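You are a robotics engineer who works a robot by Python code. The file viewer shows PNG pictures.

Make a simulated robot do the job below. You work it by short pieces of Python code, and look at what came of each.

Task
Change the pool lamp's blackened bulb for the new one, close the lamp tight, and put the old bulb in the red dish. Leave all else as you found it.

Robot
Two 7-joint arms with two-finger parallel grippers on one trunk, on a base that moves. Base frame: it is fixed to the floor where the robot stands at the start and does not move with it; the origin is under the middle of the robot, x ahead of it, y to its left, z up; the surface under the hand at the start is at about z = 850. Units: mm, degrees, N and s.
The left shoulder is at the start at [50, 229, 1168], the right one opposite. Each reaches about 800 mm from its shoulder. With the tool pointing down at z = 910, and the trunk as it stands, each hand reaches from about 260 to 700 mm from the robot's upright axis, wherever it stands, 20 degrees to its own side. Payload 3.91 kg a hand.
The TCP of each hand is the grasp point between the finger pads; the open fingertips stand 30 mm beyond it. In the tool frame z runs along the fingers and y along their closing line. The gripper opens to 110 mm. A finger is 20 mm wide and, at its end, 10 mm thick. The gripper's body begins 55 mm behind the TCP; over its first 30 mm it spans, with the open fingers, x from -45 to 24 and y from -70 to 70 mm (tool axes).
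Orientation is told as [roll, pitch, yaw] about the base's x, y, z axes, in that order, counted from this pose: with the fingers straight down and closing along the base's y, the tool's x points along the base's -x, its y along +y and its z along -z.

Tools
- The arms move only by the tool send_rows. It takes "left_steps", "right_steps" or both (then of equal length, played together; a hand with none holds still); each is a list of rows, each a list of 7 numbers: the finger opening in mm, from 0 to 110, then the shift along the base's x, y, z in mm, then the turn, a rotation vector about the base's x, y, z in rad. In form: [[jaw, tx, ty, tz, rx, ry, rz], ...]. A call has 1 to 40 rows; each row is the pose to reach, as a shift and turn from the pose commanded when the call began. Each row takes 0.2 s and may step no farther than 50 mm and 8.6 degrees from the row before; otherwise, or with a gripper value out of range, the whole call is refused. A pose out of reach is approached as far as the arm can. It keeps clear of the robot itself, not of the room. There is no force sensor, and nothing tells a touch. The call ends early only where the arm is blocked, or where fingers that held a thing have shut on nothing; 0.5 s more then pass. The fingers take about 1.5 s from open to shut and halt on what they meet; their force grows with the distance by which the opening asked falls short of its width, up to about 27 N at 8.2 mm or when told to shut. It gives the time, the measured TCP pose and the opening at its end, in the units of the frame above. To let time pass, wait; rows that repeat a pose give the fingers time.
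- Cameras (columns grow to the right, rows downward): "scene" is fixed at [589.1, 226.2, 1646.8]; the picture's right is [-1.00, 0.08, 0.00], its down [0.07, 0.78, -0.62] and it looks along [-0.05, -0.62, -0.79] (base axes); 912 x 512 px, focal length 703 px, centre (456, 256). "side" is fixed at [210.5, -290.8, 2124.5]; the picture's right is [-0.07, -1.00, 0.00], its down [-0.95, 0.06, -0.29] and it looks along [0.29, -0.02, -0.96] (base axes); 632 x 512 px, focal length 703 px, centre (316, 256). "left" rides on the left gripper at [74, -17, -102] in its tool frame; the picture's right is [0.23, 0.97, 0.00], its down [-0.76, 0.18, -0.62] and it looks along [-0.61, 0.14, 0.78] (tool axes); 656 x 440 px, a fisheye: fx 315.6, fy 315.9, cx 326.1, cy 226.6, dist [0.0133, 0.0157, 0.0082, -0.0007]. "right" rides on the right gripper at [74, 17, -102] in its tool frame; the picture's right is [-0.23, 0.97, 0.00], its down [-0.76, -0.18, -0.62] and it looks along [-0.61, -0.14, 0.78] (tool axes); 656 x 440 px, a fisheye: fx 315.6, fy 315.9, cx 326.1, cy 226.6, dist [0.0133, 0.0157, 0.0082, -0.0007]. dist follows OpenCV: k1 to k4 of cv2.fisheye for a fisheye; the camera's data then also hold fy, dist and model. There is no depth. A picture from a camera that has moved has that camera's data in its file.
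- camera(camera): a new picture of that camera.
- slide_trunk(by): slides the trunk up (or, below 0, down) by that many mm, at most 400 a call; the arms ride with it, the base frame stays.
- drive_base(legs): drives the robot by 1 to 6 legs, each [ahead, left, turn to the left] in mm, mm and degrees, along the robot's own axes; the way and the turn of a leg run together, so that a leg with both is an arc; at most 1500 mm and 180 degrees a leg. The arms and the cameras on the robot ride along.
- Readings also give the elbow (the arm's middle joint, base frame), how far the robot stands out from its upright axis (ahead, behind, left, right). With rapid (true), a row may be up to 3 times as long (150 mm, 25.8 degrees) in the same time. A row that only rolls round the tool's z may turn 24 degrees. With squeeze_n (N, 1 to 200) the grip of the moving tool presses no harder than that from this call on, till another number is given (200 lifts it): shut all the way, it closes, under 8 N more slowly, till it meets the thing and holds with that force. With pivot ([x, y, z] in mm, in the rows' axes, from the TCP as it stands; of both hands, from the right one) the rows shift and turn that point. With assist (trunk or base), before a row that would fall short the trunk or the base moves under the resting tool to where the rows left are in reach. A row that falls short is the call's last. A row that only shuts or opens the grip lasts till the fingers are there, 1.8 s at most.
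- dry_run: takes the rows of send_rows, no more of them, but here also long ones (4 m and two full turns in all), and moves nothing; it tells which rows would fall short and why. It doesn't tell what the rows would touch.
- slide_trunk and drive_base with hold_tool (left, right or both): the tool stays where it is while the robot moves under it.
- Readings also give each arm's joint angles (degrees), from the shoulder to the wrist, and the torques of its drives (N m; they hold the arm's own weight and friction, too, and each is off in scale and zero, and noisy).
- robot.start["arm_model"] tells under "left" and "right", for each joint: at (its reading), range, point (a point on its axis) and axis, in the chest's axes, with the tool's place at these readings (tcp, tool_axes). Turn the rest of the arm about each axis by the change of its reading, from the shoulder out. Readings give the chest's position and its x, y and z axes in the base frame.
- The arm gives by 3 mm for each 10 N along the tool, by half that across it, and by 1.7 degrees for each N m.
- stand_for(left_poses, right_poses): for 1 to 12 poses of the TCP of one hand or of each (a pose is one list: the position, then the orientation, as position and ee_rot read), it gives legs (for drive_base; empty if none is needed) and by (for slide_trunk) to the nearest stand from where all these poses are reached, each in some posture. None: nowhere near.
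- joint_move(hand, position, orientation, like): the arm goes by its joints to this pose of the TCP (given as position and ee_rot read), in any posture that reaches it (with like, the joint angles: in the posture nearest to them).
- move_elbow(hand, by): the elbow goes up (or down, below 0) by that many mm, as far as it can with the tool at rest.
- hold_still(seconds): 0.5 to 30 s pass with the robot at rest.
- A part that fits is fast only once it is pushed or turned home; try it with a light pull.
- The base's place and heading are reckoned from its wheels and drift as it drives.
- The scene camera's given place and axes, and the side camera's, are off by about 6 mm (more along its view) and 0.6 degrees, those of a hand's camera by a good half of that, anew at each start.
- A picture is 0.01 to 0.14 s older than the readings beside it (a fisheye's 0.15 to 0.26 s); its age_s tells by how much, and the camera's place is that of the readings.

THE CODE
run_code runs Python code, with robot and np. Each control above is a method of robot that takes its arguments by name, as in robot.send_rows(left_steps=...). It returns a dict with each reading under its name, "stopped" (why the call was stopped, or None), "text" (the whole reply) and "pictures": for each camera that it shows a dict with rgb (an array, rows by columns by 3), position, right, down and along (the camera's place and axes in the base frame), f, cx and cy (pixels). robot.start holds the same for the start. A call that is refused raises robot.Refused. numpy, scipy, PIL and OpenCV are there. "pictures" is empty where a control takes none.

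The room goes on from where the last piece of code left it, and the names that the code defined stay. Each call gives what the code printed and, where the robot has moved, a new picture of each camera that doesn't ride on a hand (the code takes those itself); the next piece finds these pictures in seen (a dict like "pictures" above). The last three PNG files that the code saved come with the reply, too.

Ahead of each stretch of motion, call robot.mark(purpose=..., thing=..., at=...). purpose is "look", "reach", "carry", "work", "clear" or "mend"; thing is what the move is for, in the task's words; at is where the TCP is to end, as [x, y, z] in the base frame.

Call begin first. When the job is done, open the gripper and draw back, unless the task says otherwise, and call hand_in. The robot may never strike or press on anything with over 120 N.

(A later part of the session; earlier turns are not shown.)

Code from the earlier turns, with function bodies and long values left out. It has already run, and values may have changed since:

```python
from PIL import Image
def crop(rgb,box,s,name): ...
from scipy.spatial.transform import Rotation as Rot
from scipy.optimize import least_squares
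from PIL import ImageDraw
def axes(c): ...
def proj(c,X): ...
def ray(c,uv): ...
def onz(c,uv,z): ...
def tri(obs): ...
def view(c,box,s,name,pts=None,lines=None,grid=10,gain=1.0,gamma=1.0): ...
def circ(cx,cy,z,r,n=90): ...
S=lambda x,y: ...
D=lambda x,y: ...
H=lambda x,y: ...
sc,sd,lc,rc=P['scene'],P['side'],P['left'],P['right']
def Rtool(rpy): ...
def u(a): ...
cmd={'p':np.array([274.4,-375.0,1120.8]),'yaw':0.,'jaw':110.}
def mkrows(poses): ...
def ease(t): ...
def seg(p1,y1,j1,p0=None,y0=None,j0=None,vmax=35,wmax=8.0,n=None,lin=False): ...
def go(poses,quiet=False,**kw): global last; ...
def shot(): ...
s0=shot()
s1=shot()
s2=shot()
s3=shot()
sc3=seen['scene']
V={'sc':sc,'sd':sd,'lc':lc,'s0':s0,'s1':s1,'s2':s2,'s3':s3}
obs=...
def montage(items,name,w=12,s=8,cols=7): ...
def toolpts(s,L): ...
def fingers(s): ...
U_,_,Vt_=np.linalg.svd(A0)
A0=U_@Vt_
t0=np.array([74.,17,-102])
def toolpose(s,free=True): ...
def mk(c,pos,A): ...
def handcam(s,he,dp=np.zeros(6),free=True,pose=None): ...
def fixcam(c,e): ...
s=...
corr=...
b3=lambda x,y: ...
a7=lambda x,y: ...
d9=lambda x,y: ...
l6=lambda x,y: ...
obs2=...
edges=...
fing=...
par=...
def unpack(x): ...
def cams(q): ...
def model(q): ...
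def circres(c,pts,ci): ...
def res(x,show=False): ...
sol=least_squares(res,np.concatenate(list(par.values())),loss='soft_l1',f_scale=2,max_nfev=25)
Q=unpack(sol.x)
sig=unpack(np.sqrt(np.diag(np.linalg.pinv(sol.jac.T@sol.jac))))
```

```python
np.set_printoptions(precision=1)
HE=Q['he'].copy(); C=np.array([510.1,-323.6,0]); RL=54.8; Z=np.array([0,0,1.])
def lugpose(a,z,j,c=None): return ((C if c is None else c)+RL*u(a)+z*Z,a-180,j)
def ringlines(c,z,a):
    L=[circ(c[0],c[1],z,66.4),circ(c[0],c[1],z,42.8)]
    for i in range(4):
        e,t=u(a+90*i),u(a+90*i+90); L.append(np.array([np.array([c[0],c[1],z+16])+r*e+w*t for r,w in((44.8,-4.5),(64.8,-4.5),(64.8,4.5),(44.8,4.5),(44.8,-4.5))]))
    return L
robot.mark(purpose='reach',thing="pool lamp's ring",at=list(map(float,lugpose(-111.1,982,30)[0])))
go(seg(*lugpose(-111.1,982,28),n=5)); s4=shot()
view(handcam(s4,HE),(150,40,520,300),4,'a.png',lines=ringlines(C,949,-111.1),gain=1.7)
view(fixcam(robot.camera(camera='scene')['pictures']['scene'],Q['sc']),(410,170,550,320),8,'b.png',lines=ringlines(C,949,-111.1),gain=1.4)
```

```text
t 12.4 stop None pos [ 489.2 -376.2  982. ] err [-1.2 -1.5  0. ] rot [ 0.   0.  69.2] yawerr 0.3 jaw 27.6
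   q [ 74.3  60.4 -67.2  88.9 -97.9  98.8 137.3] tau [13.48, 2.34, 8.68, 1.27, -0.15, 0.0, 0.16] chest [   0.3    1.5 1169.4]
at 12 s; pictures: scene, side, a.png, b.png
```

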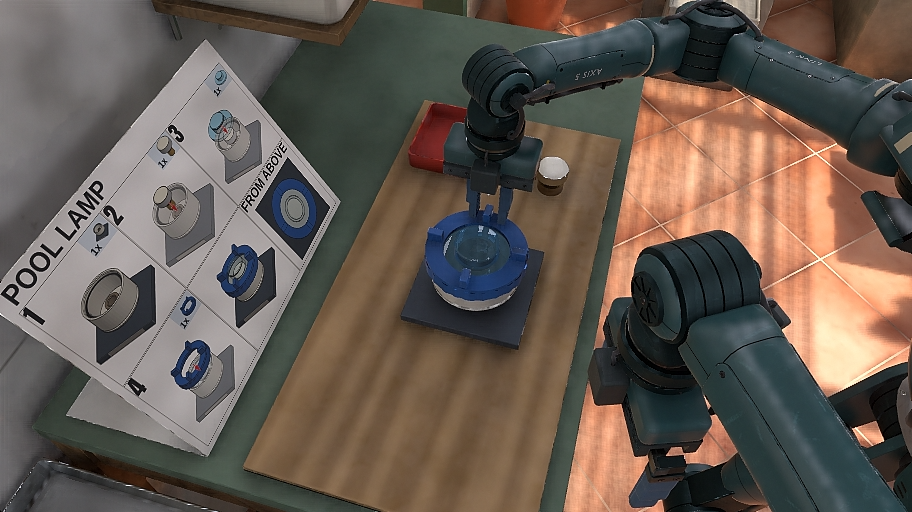

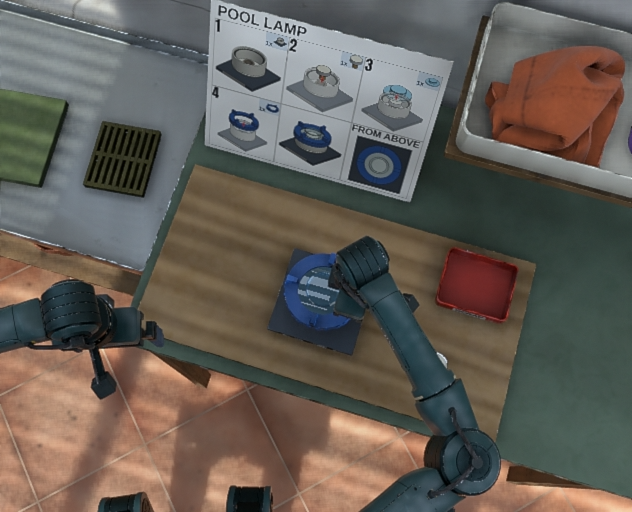

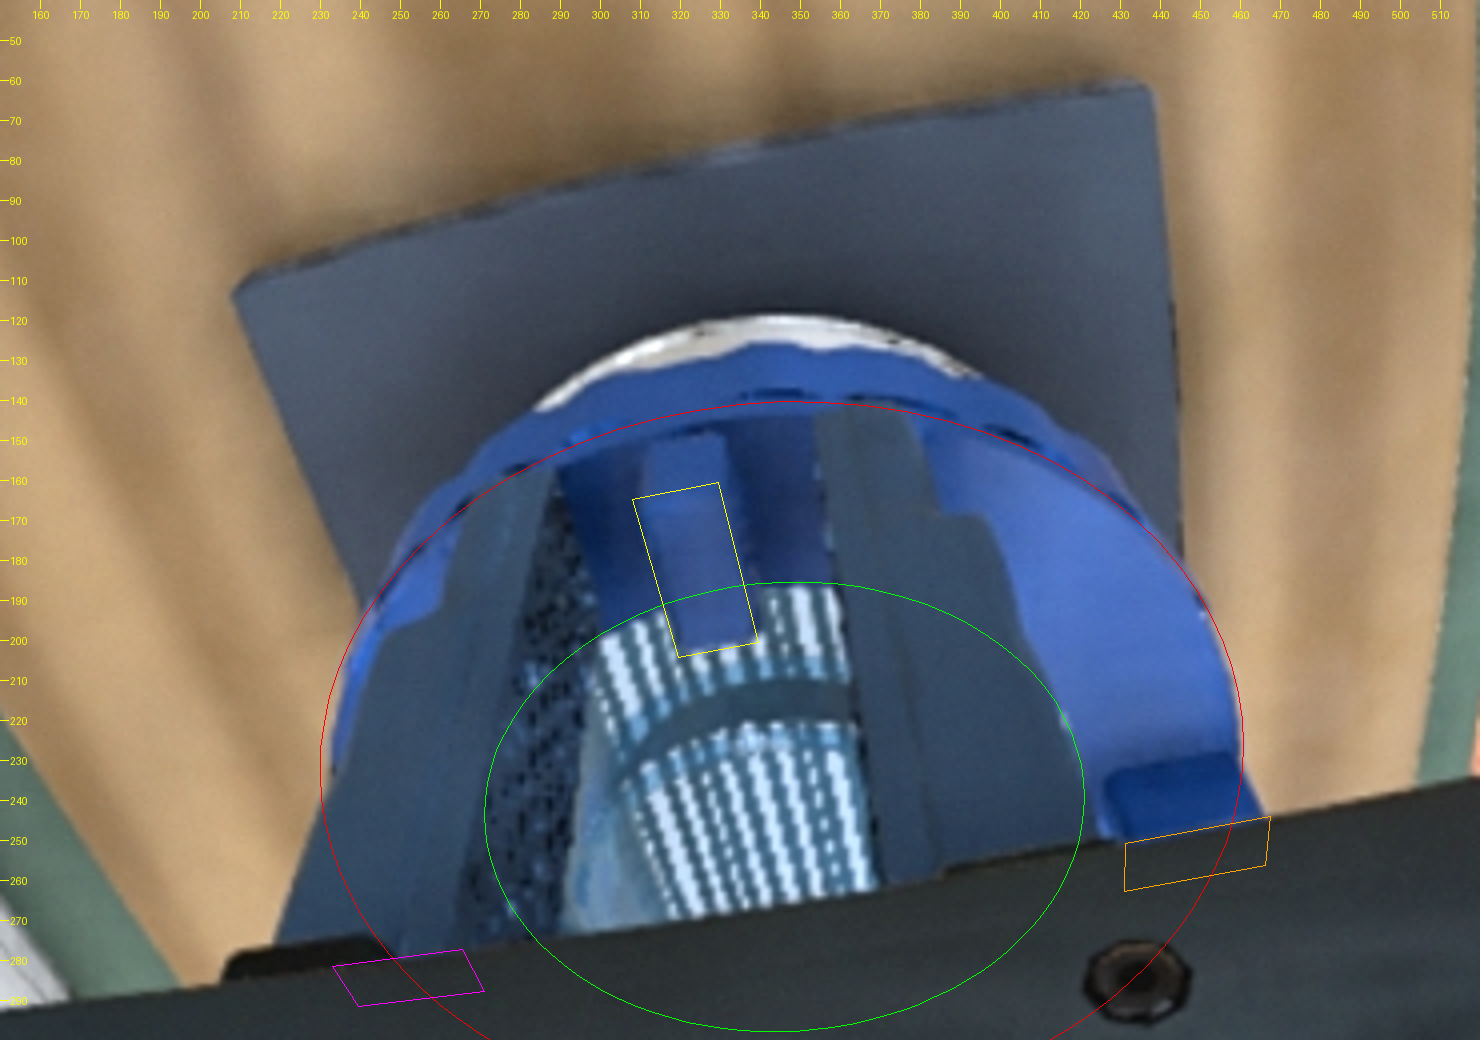

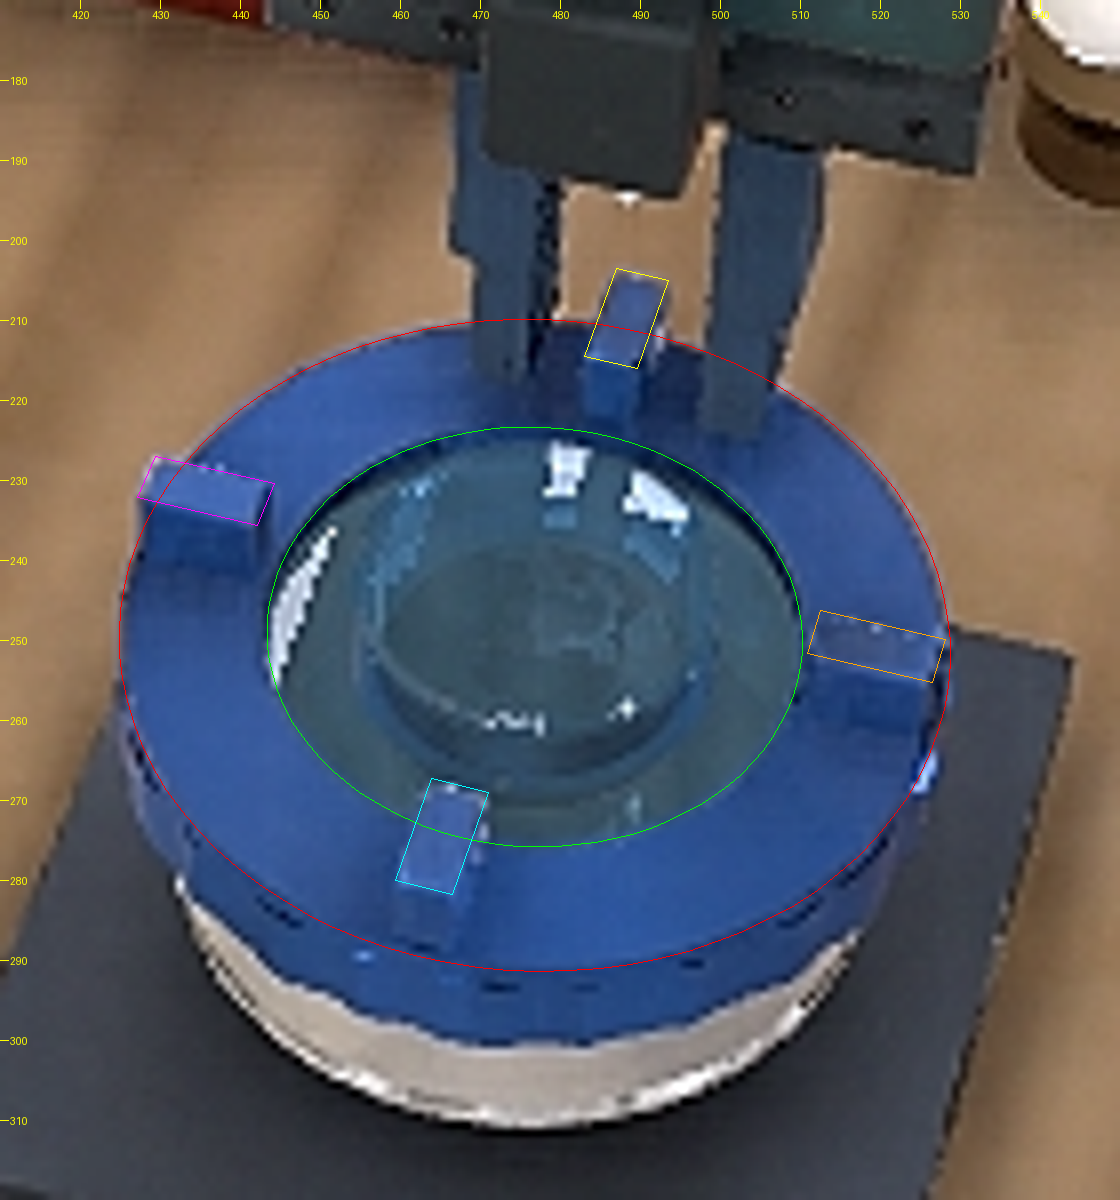

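```python
def platelines():
    m,_=model(Q); return [np.array([m[k] for k in('pFL','pFR','pNR','pNL','pFL')])]
def dens(L,n=12): return np.concatenate([np.linspace(L[i],L[i+1],n) for i in range(len(L)-1)])
def scene(): return fixcam(robot.camera(camera='scene')['pictures']['scene'],Q['sc'])
def side(): return fixcam(robot.camera(camera='side')['pictures']['side'],Q['sd'])
def leftc():
    c=fixcam(lc,Q['lc']); c['rgb']=robot.camera(camera='left')['pictures']['left']['rgb']; return c
def look(a,z=949):
    global s,scn,lcn
    s=shot(); L=ringlines(C,z,a)+[dens(platelines()[0])]
    scn=scene(); lcn=leftc()
    view(handcam(s,HE,free=False),(150,20,520,300),3,'a.png',lines=L,gain=1.7,grid=20)
    view(scn,(395,170,555,360),6,'b.png',lines=L,gain=1.4)
    view(lcn,(0,40,160,215),6,'c.png',lines=L,gain=1.4)
robot.mark(purpose='work',thing="pool lamp's ring",at=list(map(float,lugpose(-96.1,982,0)[0])))
go([lugpose(-111.1,982,0)]); sg=shot()
go([lugpose(-111.1+d,982,0) for d in (1.5,3.5,6,9,12,15)])
look(-96.1)
```

```text
t 13.2 stop None pos [ 489.6 -376.4  982. ] err [-0.8 -1.7  0. ] rot [-0.1  0.  69.1] yawerr 0.2 jaw 9.2
   q [ 74.3  60.4 -67.2  88.9 -98.   98.8 137.3] tau [13.27, 1.89, 8.38, 1.19, 0.23, 0.16, 0.11] chest [   0.4    1.4 1169.4]
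t 14.8 stop None pos [ 501.3 -378.1  984.5] err [-3.  -0.   2.5] rot [ 0.3 -0.1 83. ] yawerr -0.9 jaw 9.5
   q [ 75.1  58.3 -67.6  84.8 -98.4  99.1 121.3] tau [13.98, 0.71, 7.55, 0.82, -0.43, -0.31, -0.24] chest [  -0.     1.6 1169.4]
at 15 s; pictures: scene, side, a.png, b.png, c.png
```

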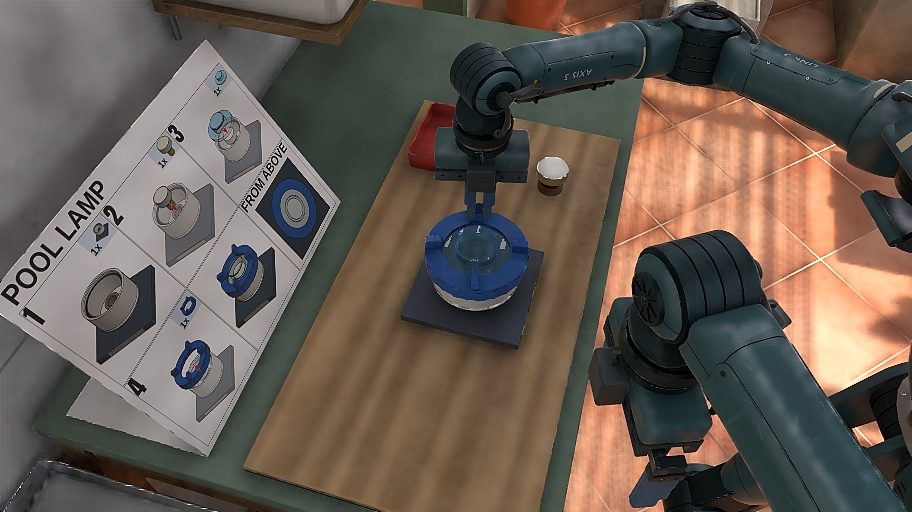

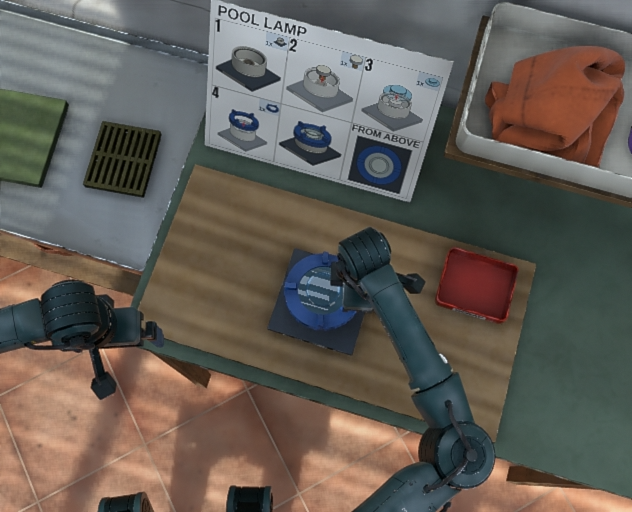

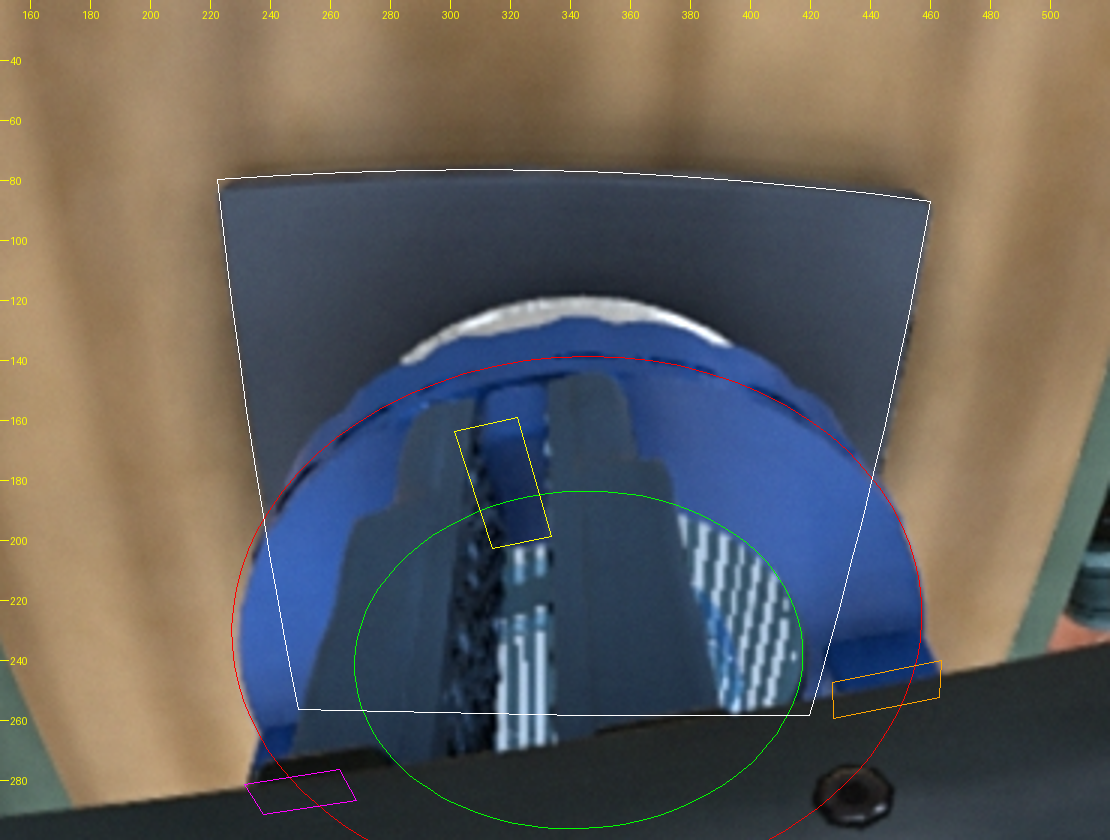

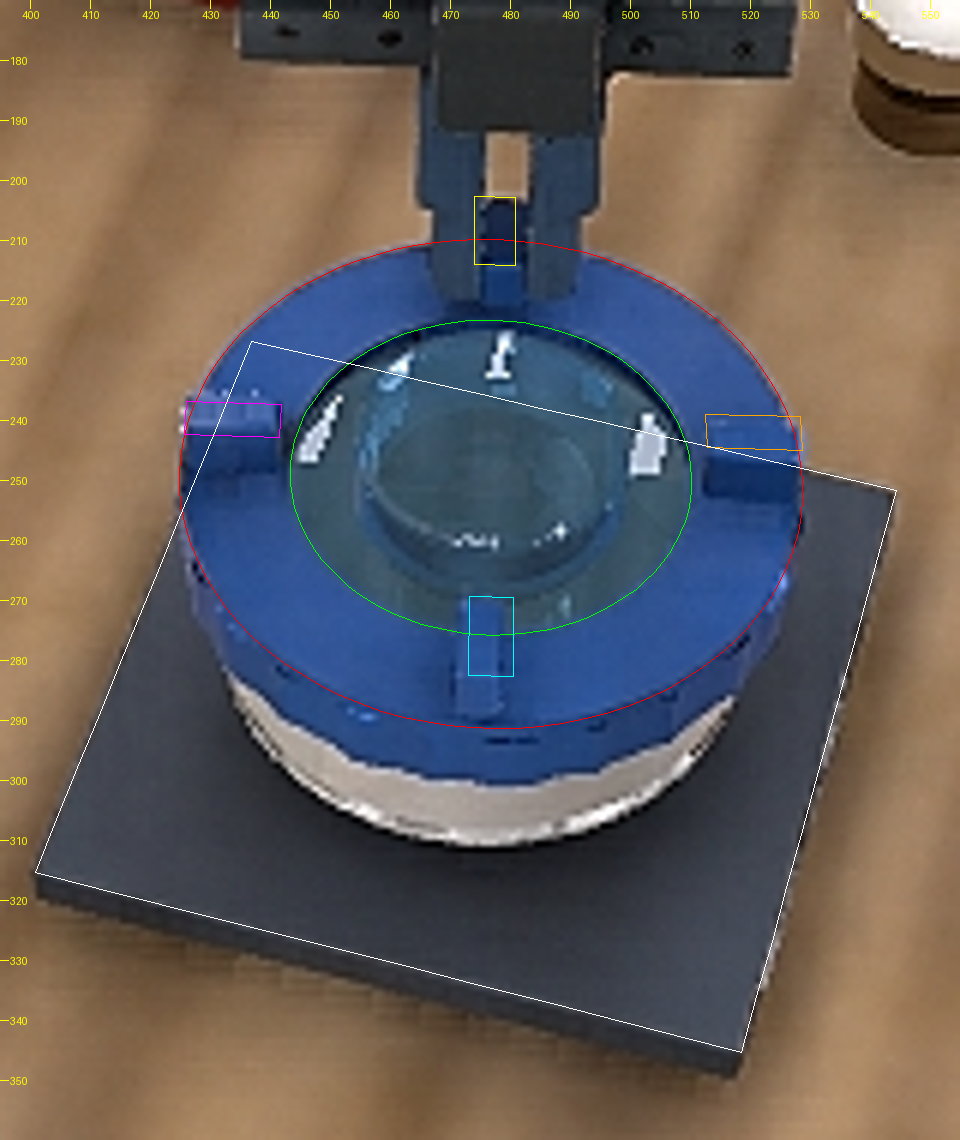

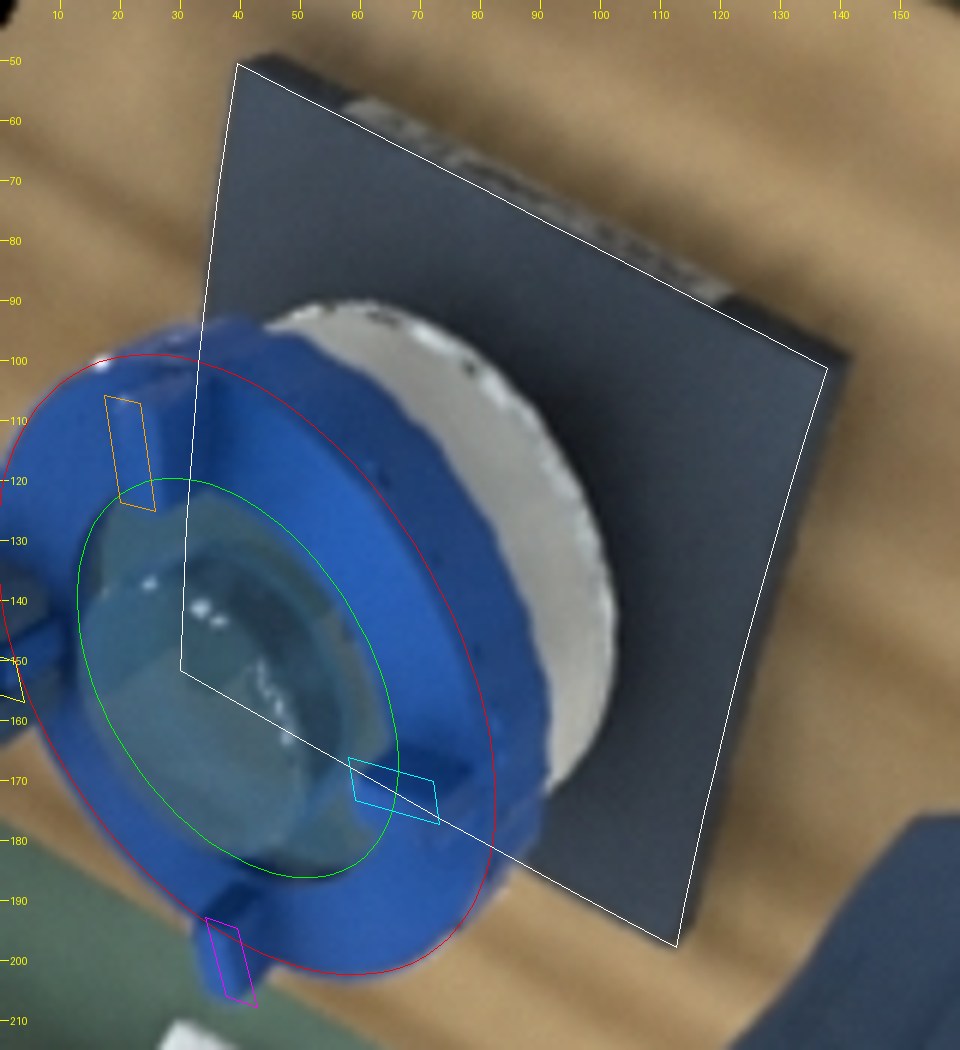

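```python
from scipy.ndimage import map_coordinates
def samp(c,X):
    p=proj(c,X); return np.stack([map_coordinates(c['rgb'][...,k].astype(float),[p[:,1]-.5,p[:,0]-.5],order=1) for k in range(3)],-1)
def skirt(c,a0,a1):
    zs=np.arange(918,950,.1); out=[]
    for a in np.linspace(a0,a1,61):
        v=samp(c,[C+66*u(a)+z*Z for z in zs])[:,0]; th=(v[:15].mean()+v.min())/2; out.append(zs[np.argmax(v<th)])
    return round(float(np.mean(out)),2)
def ringz(): return skirt(scene(),52,112),skirt(leftc(),89,149)
print('start',skirt(fixcam(sc,Q['sc']),52,112),skirt(fixcam(lc,Q['lc']),89,149),'now',ringz())
def turn(a1,z1,j=0,w=7):
    a0=cmd['yaw']+180; z0=cmd['p'][2]; n=int(np.ceil(abs(a1-a0)/w))
    r=go([lugpose(a0+(a1-a0)*t,z0+(z1-z0)*t,j) for t in np.arange(1,n+1)/n])
    e=np.array(r['right_position'])-cmd['p']; print('   radial %.1f tang %.1f z %.1f'%(e@u(a1),e@u(a1+90),e[2]),'skirt',ringz()); return r
robot.mark(purpose='work',thing="pool lamp's ring",at=list(map(float,lugpose(-51.1,984,0)[0])))
turn(-51.1,984,w=5)
look(-51.1)
```

```text
start 928.42 929.74 now (928.52, 929.92)
t 17.1 stop None pos [ 544.6 -366.9  984.6] err [ 0.1 -0.7  0.6] rot [  0.2   0.1 129. ] yawerr 0.1 jaw 9.4
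   q [  78.6   50.   -69.9   73.  -100.5   98.8   72. ] tau [15.93, -0.05, 7.59, 1.46, 0.46, 0.07, 0.06] chest [   0.4    1.5 1169.4]
   radial 0.6 tang -0.3 z 0.6 skirt (928.85, 930.34)
at 17 s; pictures: scene, side, a.png, b.png, c.png
```

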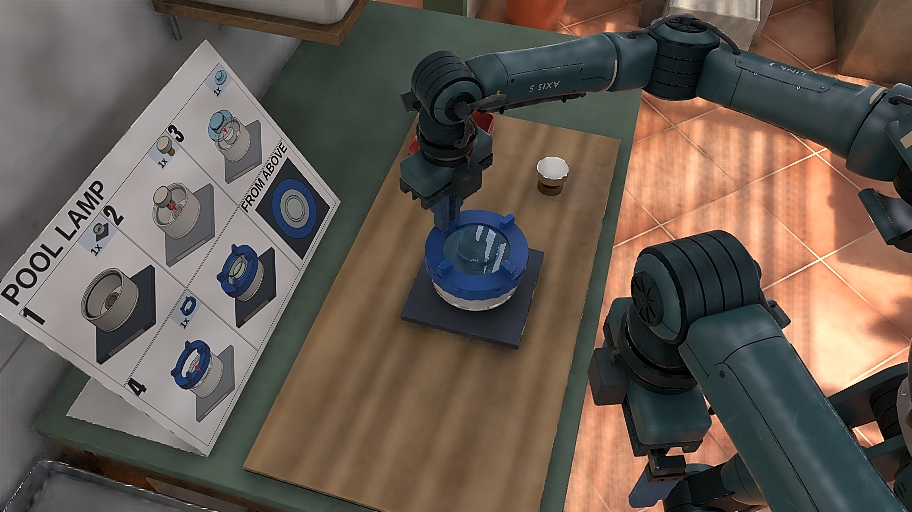

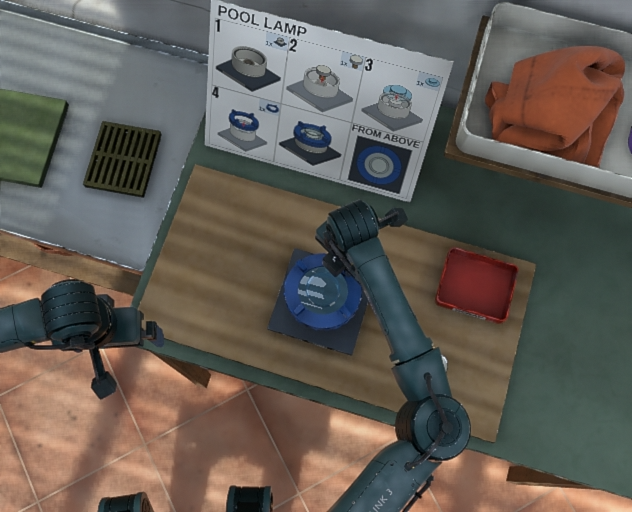

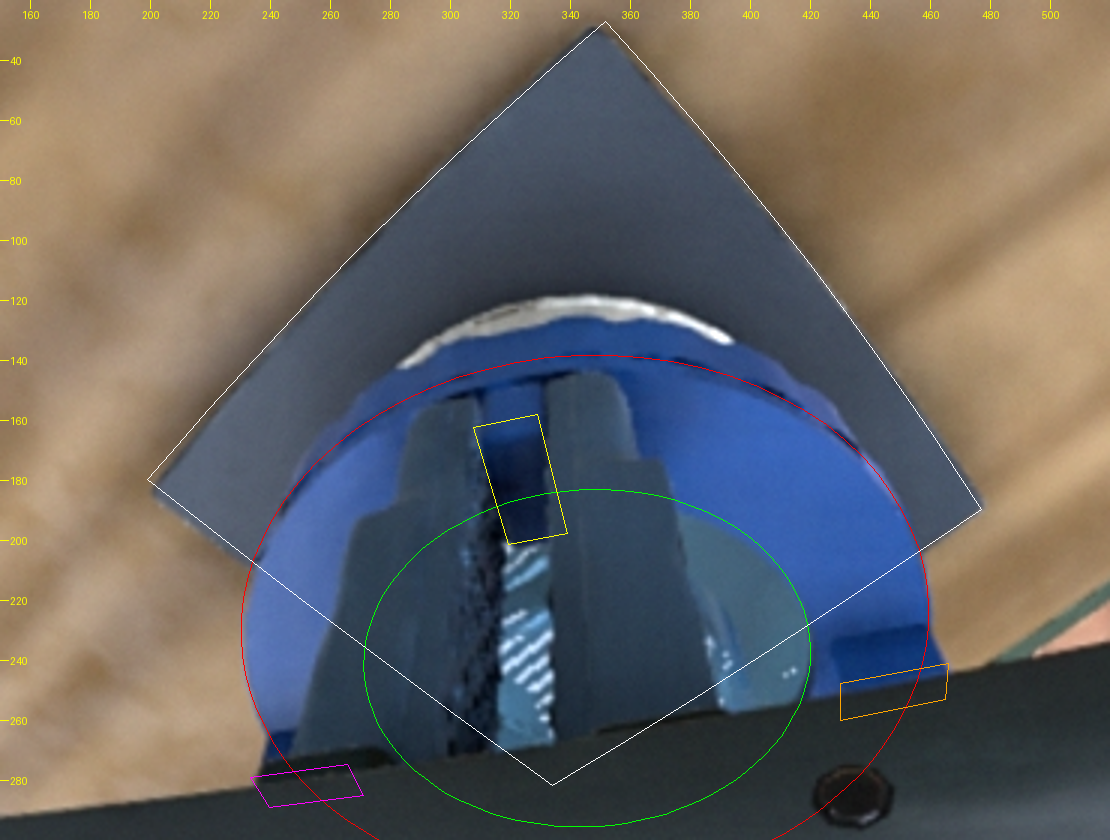

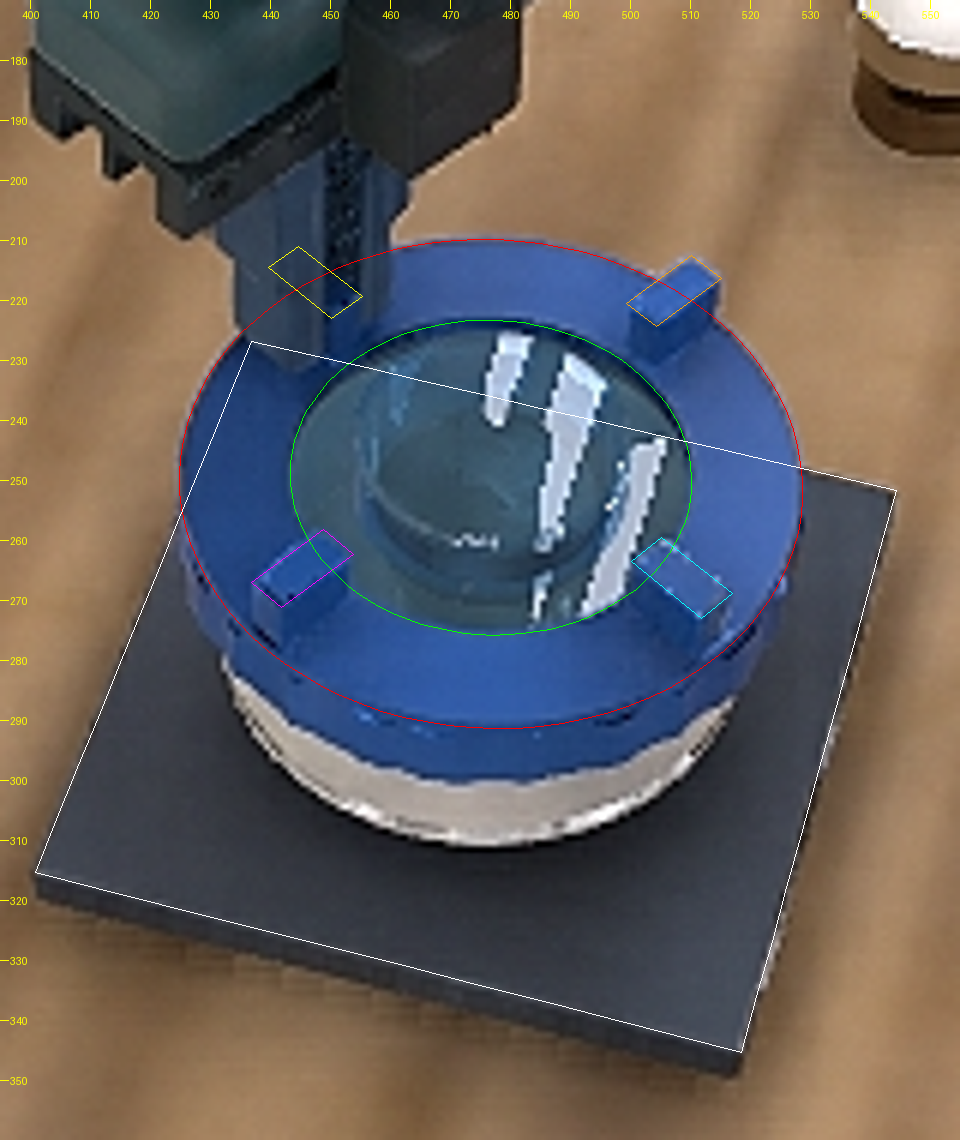

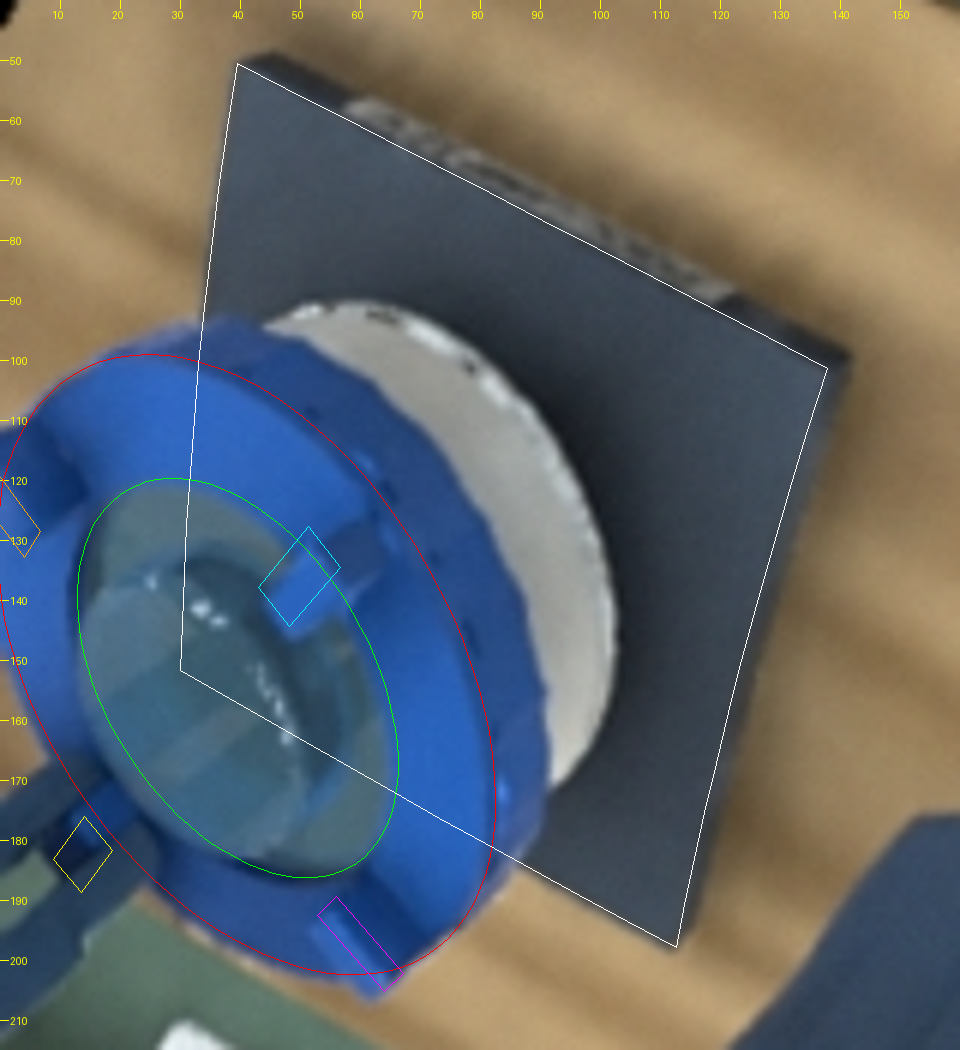

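```python
robot.mark(purpose='work',thing="pool lamp's ring",at=list(map(float,lugpose(78.9,987,0)[0])))
turn(78.9,987,w=8)
look(78.9,950.5)
```

```text
t 20.9 stop None pos [ 521.  -268.5  985.4] err [ 0.3  1.3 -1.6] rot [   0.     0.1 -100.9] yawerr 0.2 jaw 9.4
   q [ 80.4  46.3 -74.3  86.4 -97.2  98.1 -40.5] tau [17.77, 2.63, 9.69, 0.53, -0.21, 0.86, 0.1] chest [  -0.3    0.5 1167.8]
   radial 1.4 tang -0.1 z -1.6 skirt (930.18, 931.74)
at 21 s; pictures: scene, side, a.png, b.png, c.png
```

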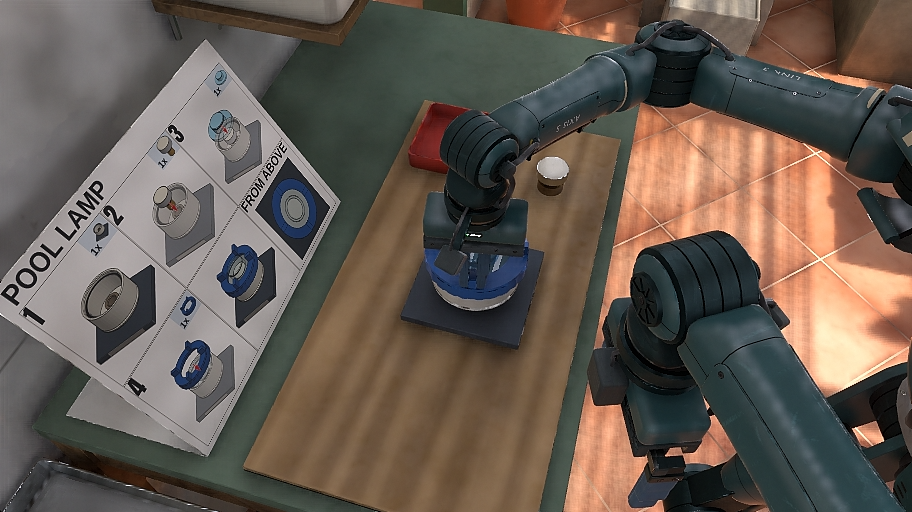

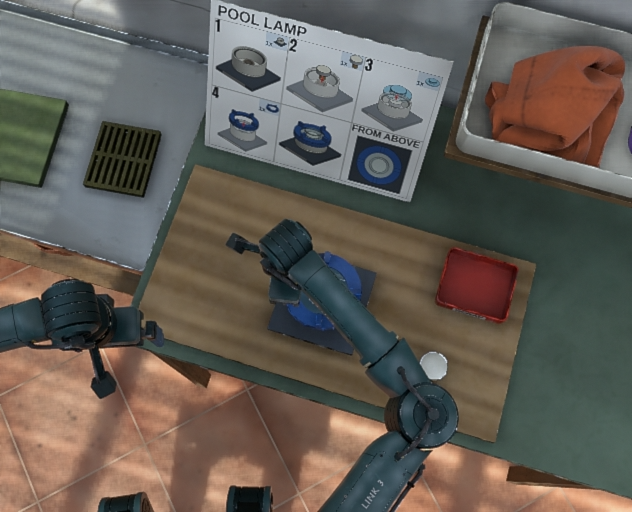

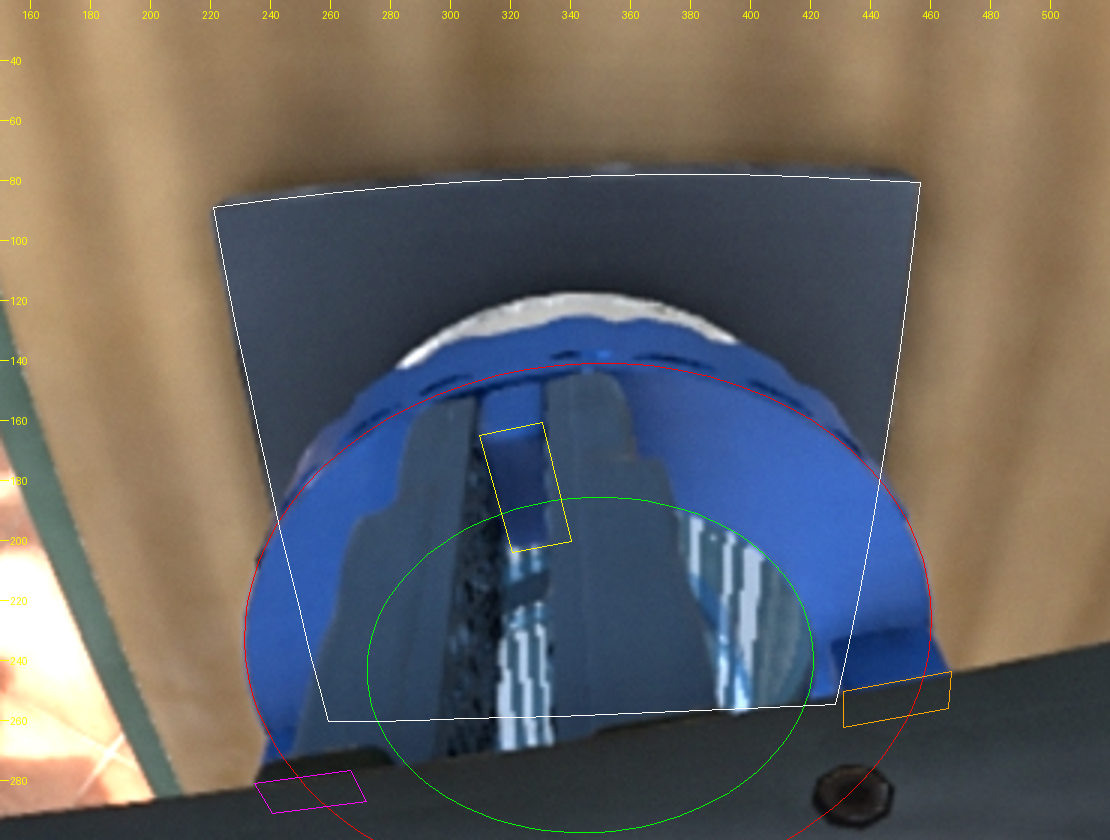

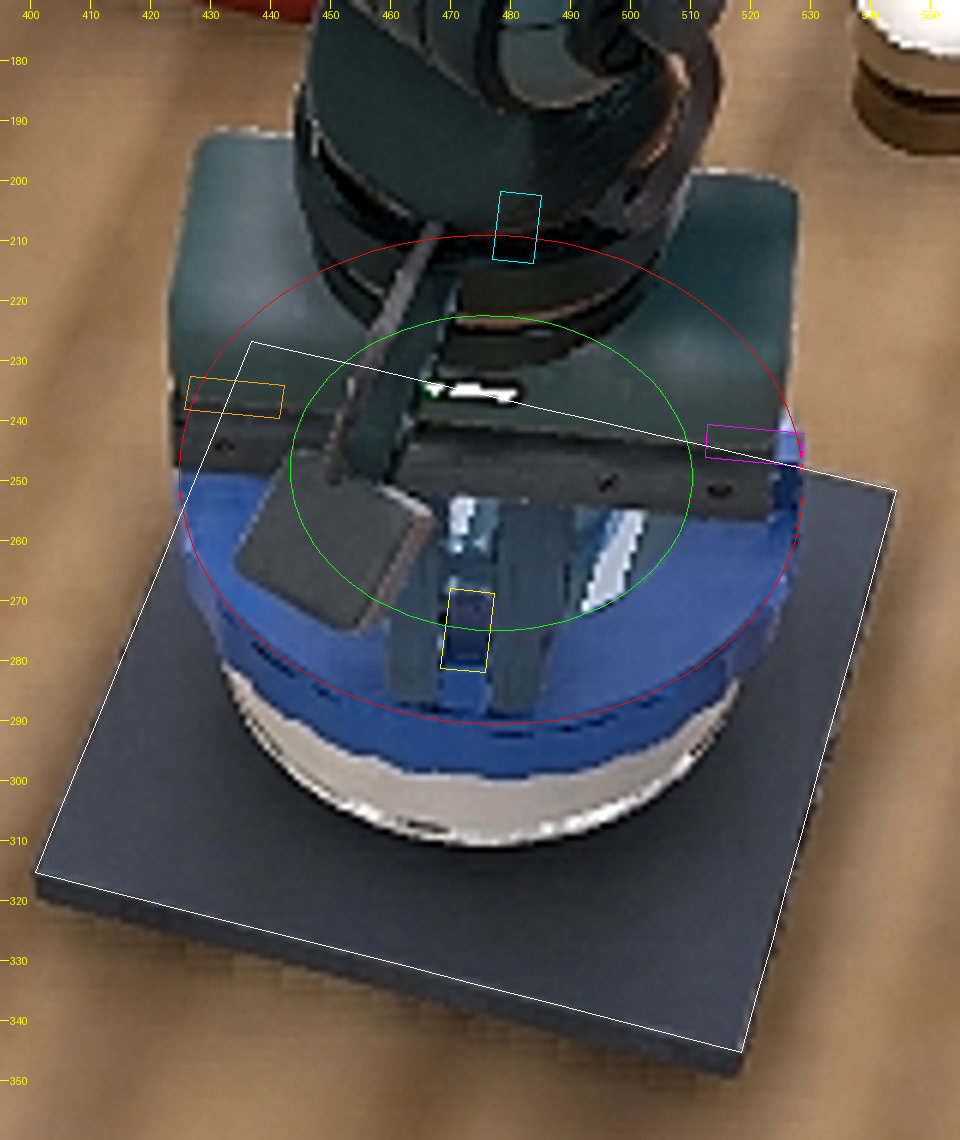

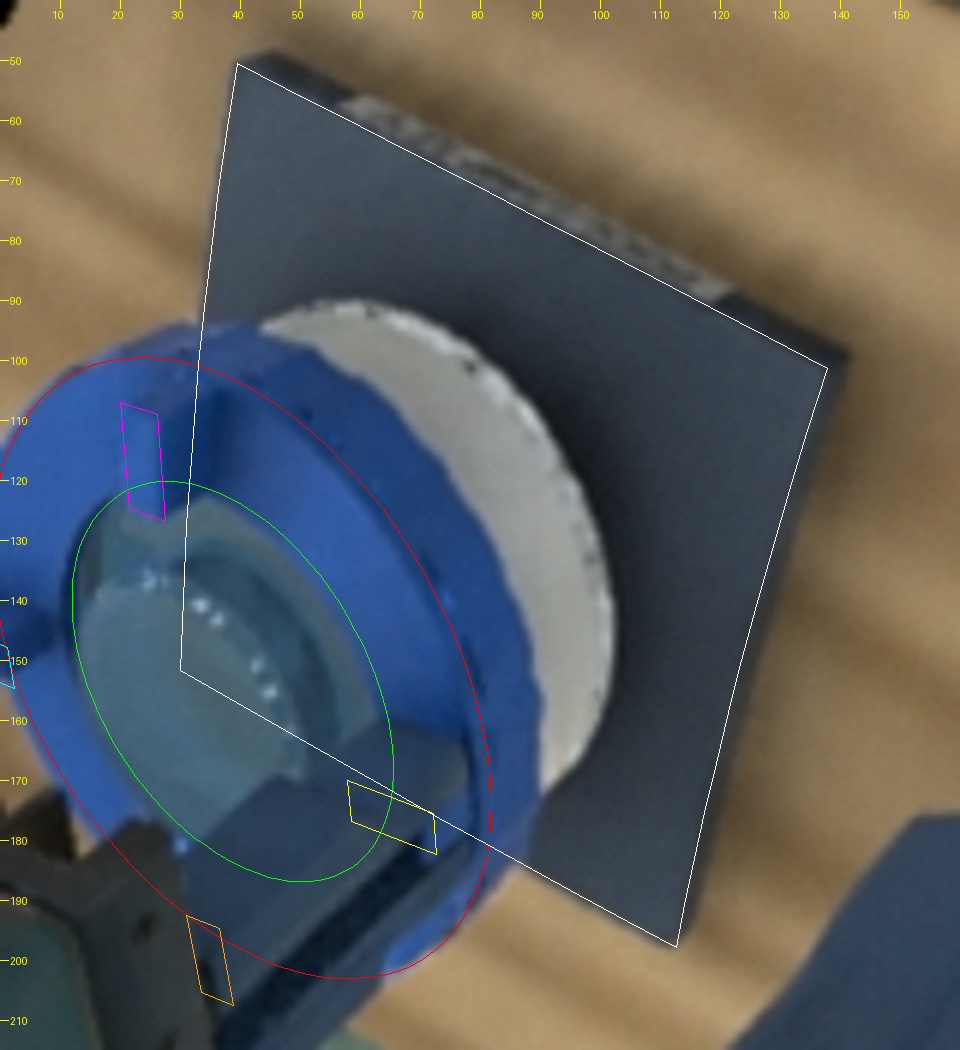

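```python
robot.mark(purpose='work',thing="pool lamp's ring",at=list(map(float,lugpose(200,988.3,0)[0])))
turn(200,988.3,w=8)
look(200,951.7)
```

```text
t 24.6 stop None pos [ 457.2 -341.5  986.7] err [-1.4  0.8 -1.6] rot [ 0.1  0.2 19.7] yawerr -0.3 jaw 9.4
   q [  79.6   63.7  -75.    99.7  -93.4   96.4 -164.5] tau [13.86, 0.93, 9.92, 0.4, -0.23, 0.21, 0.12] chest [  -0.5    0.2 1167.4]
   radial 1.0 tang -1.3 z -1.6 skirt (931.59, 933.15)
at 25 s; pictures: scene, side, a.png, b.png, c.png
```

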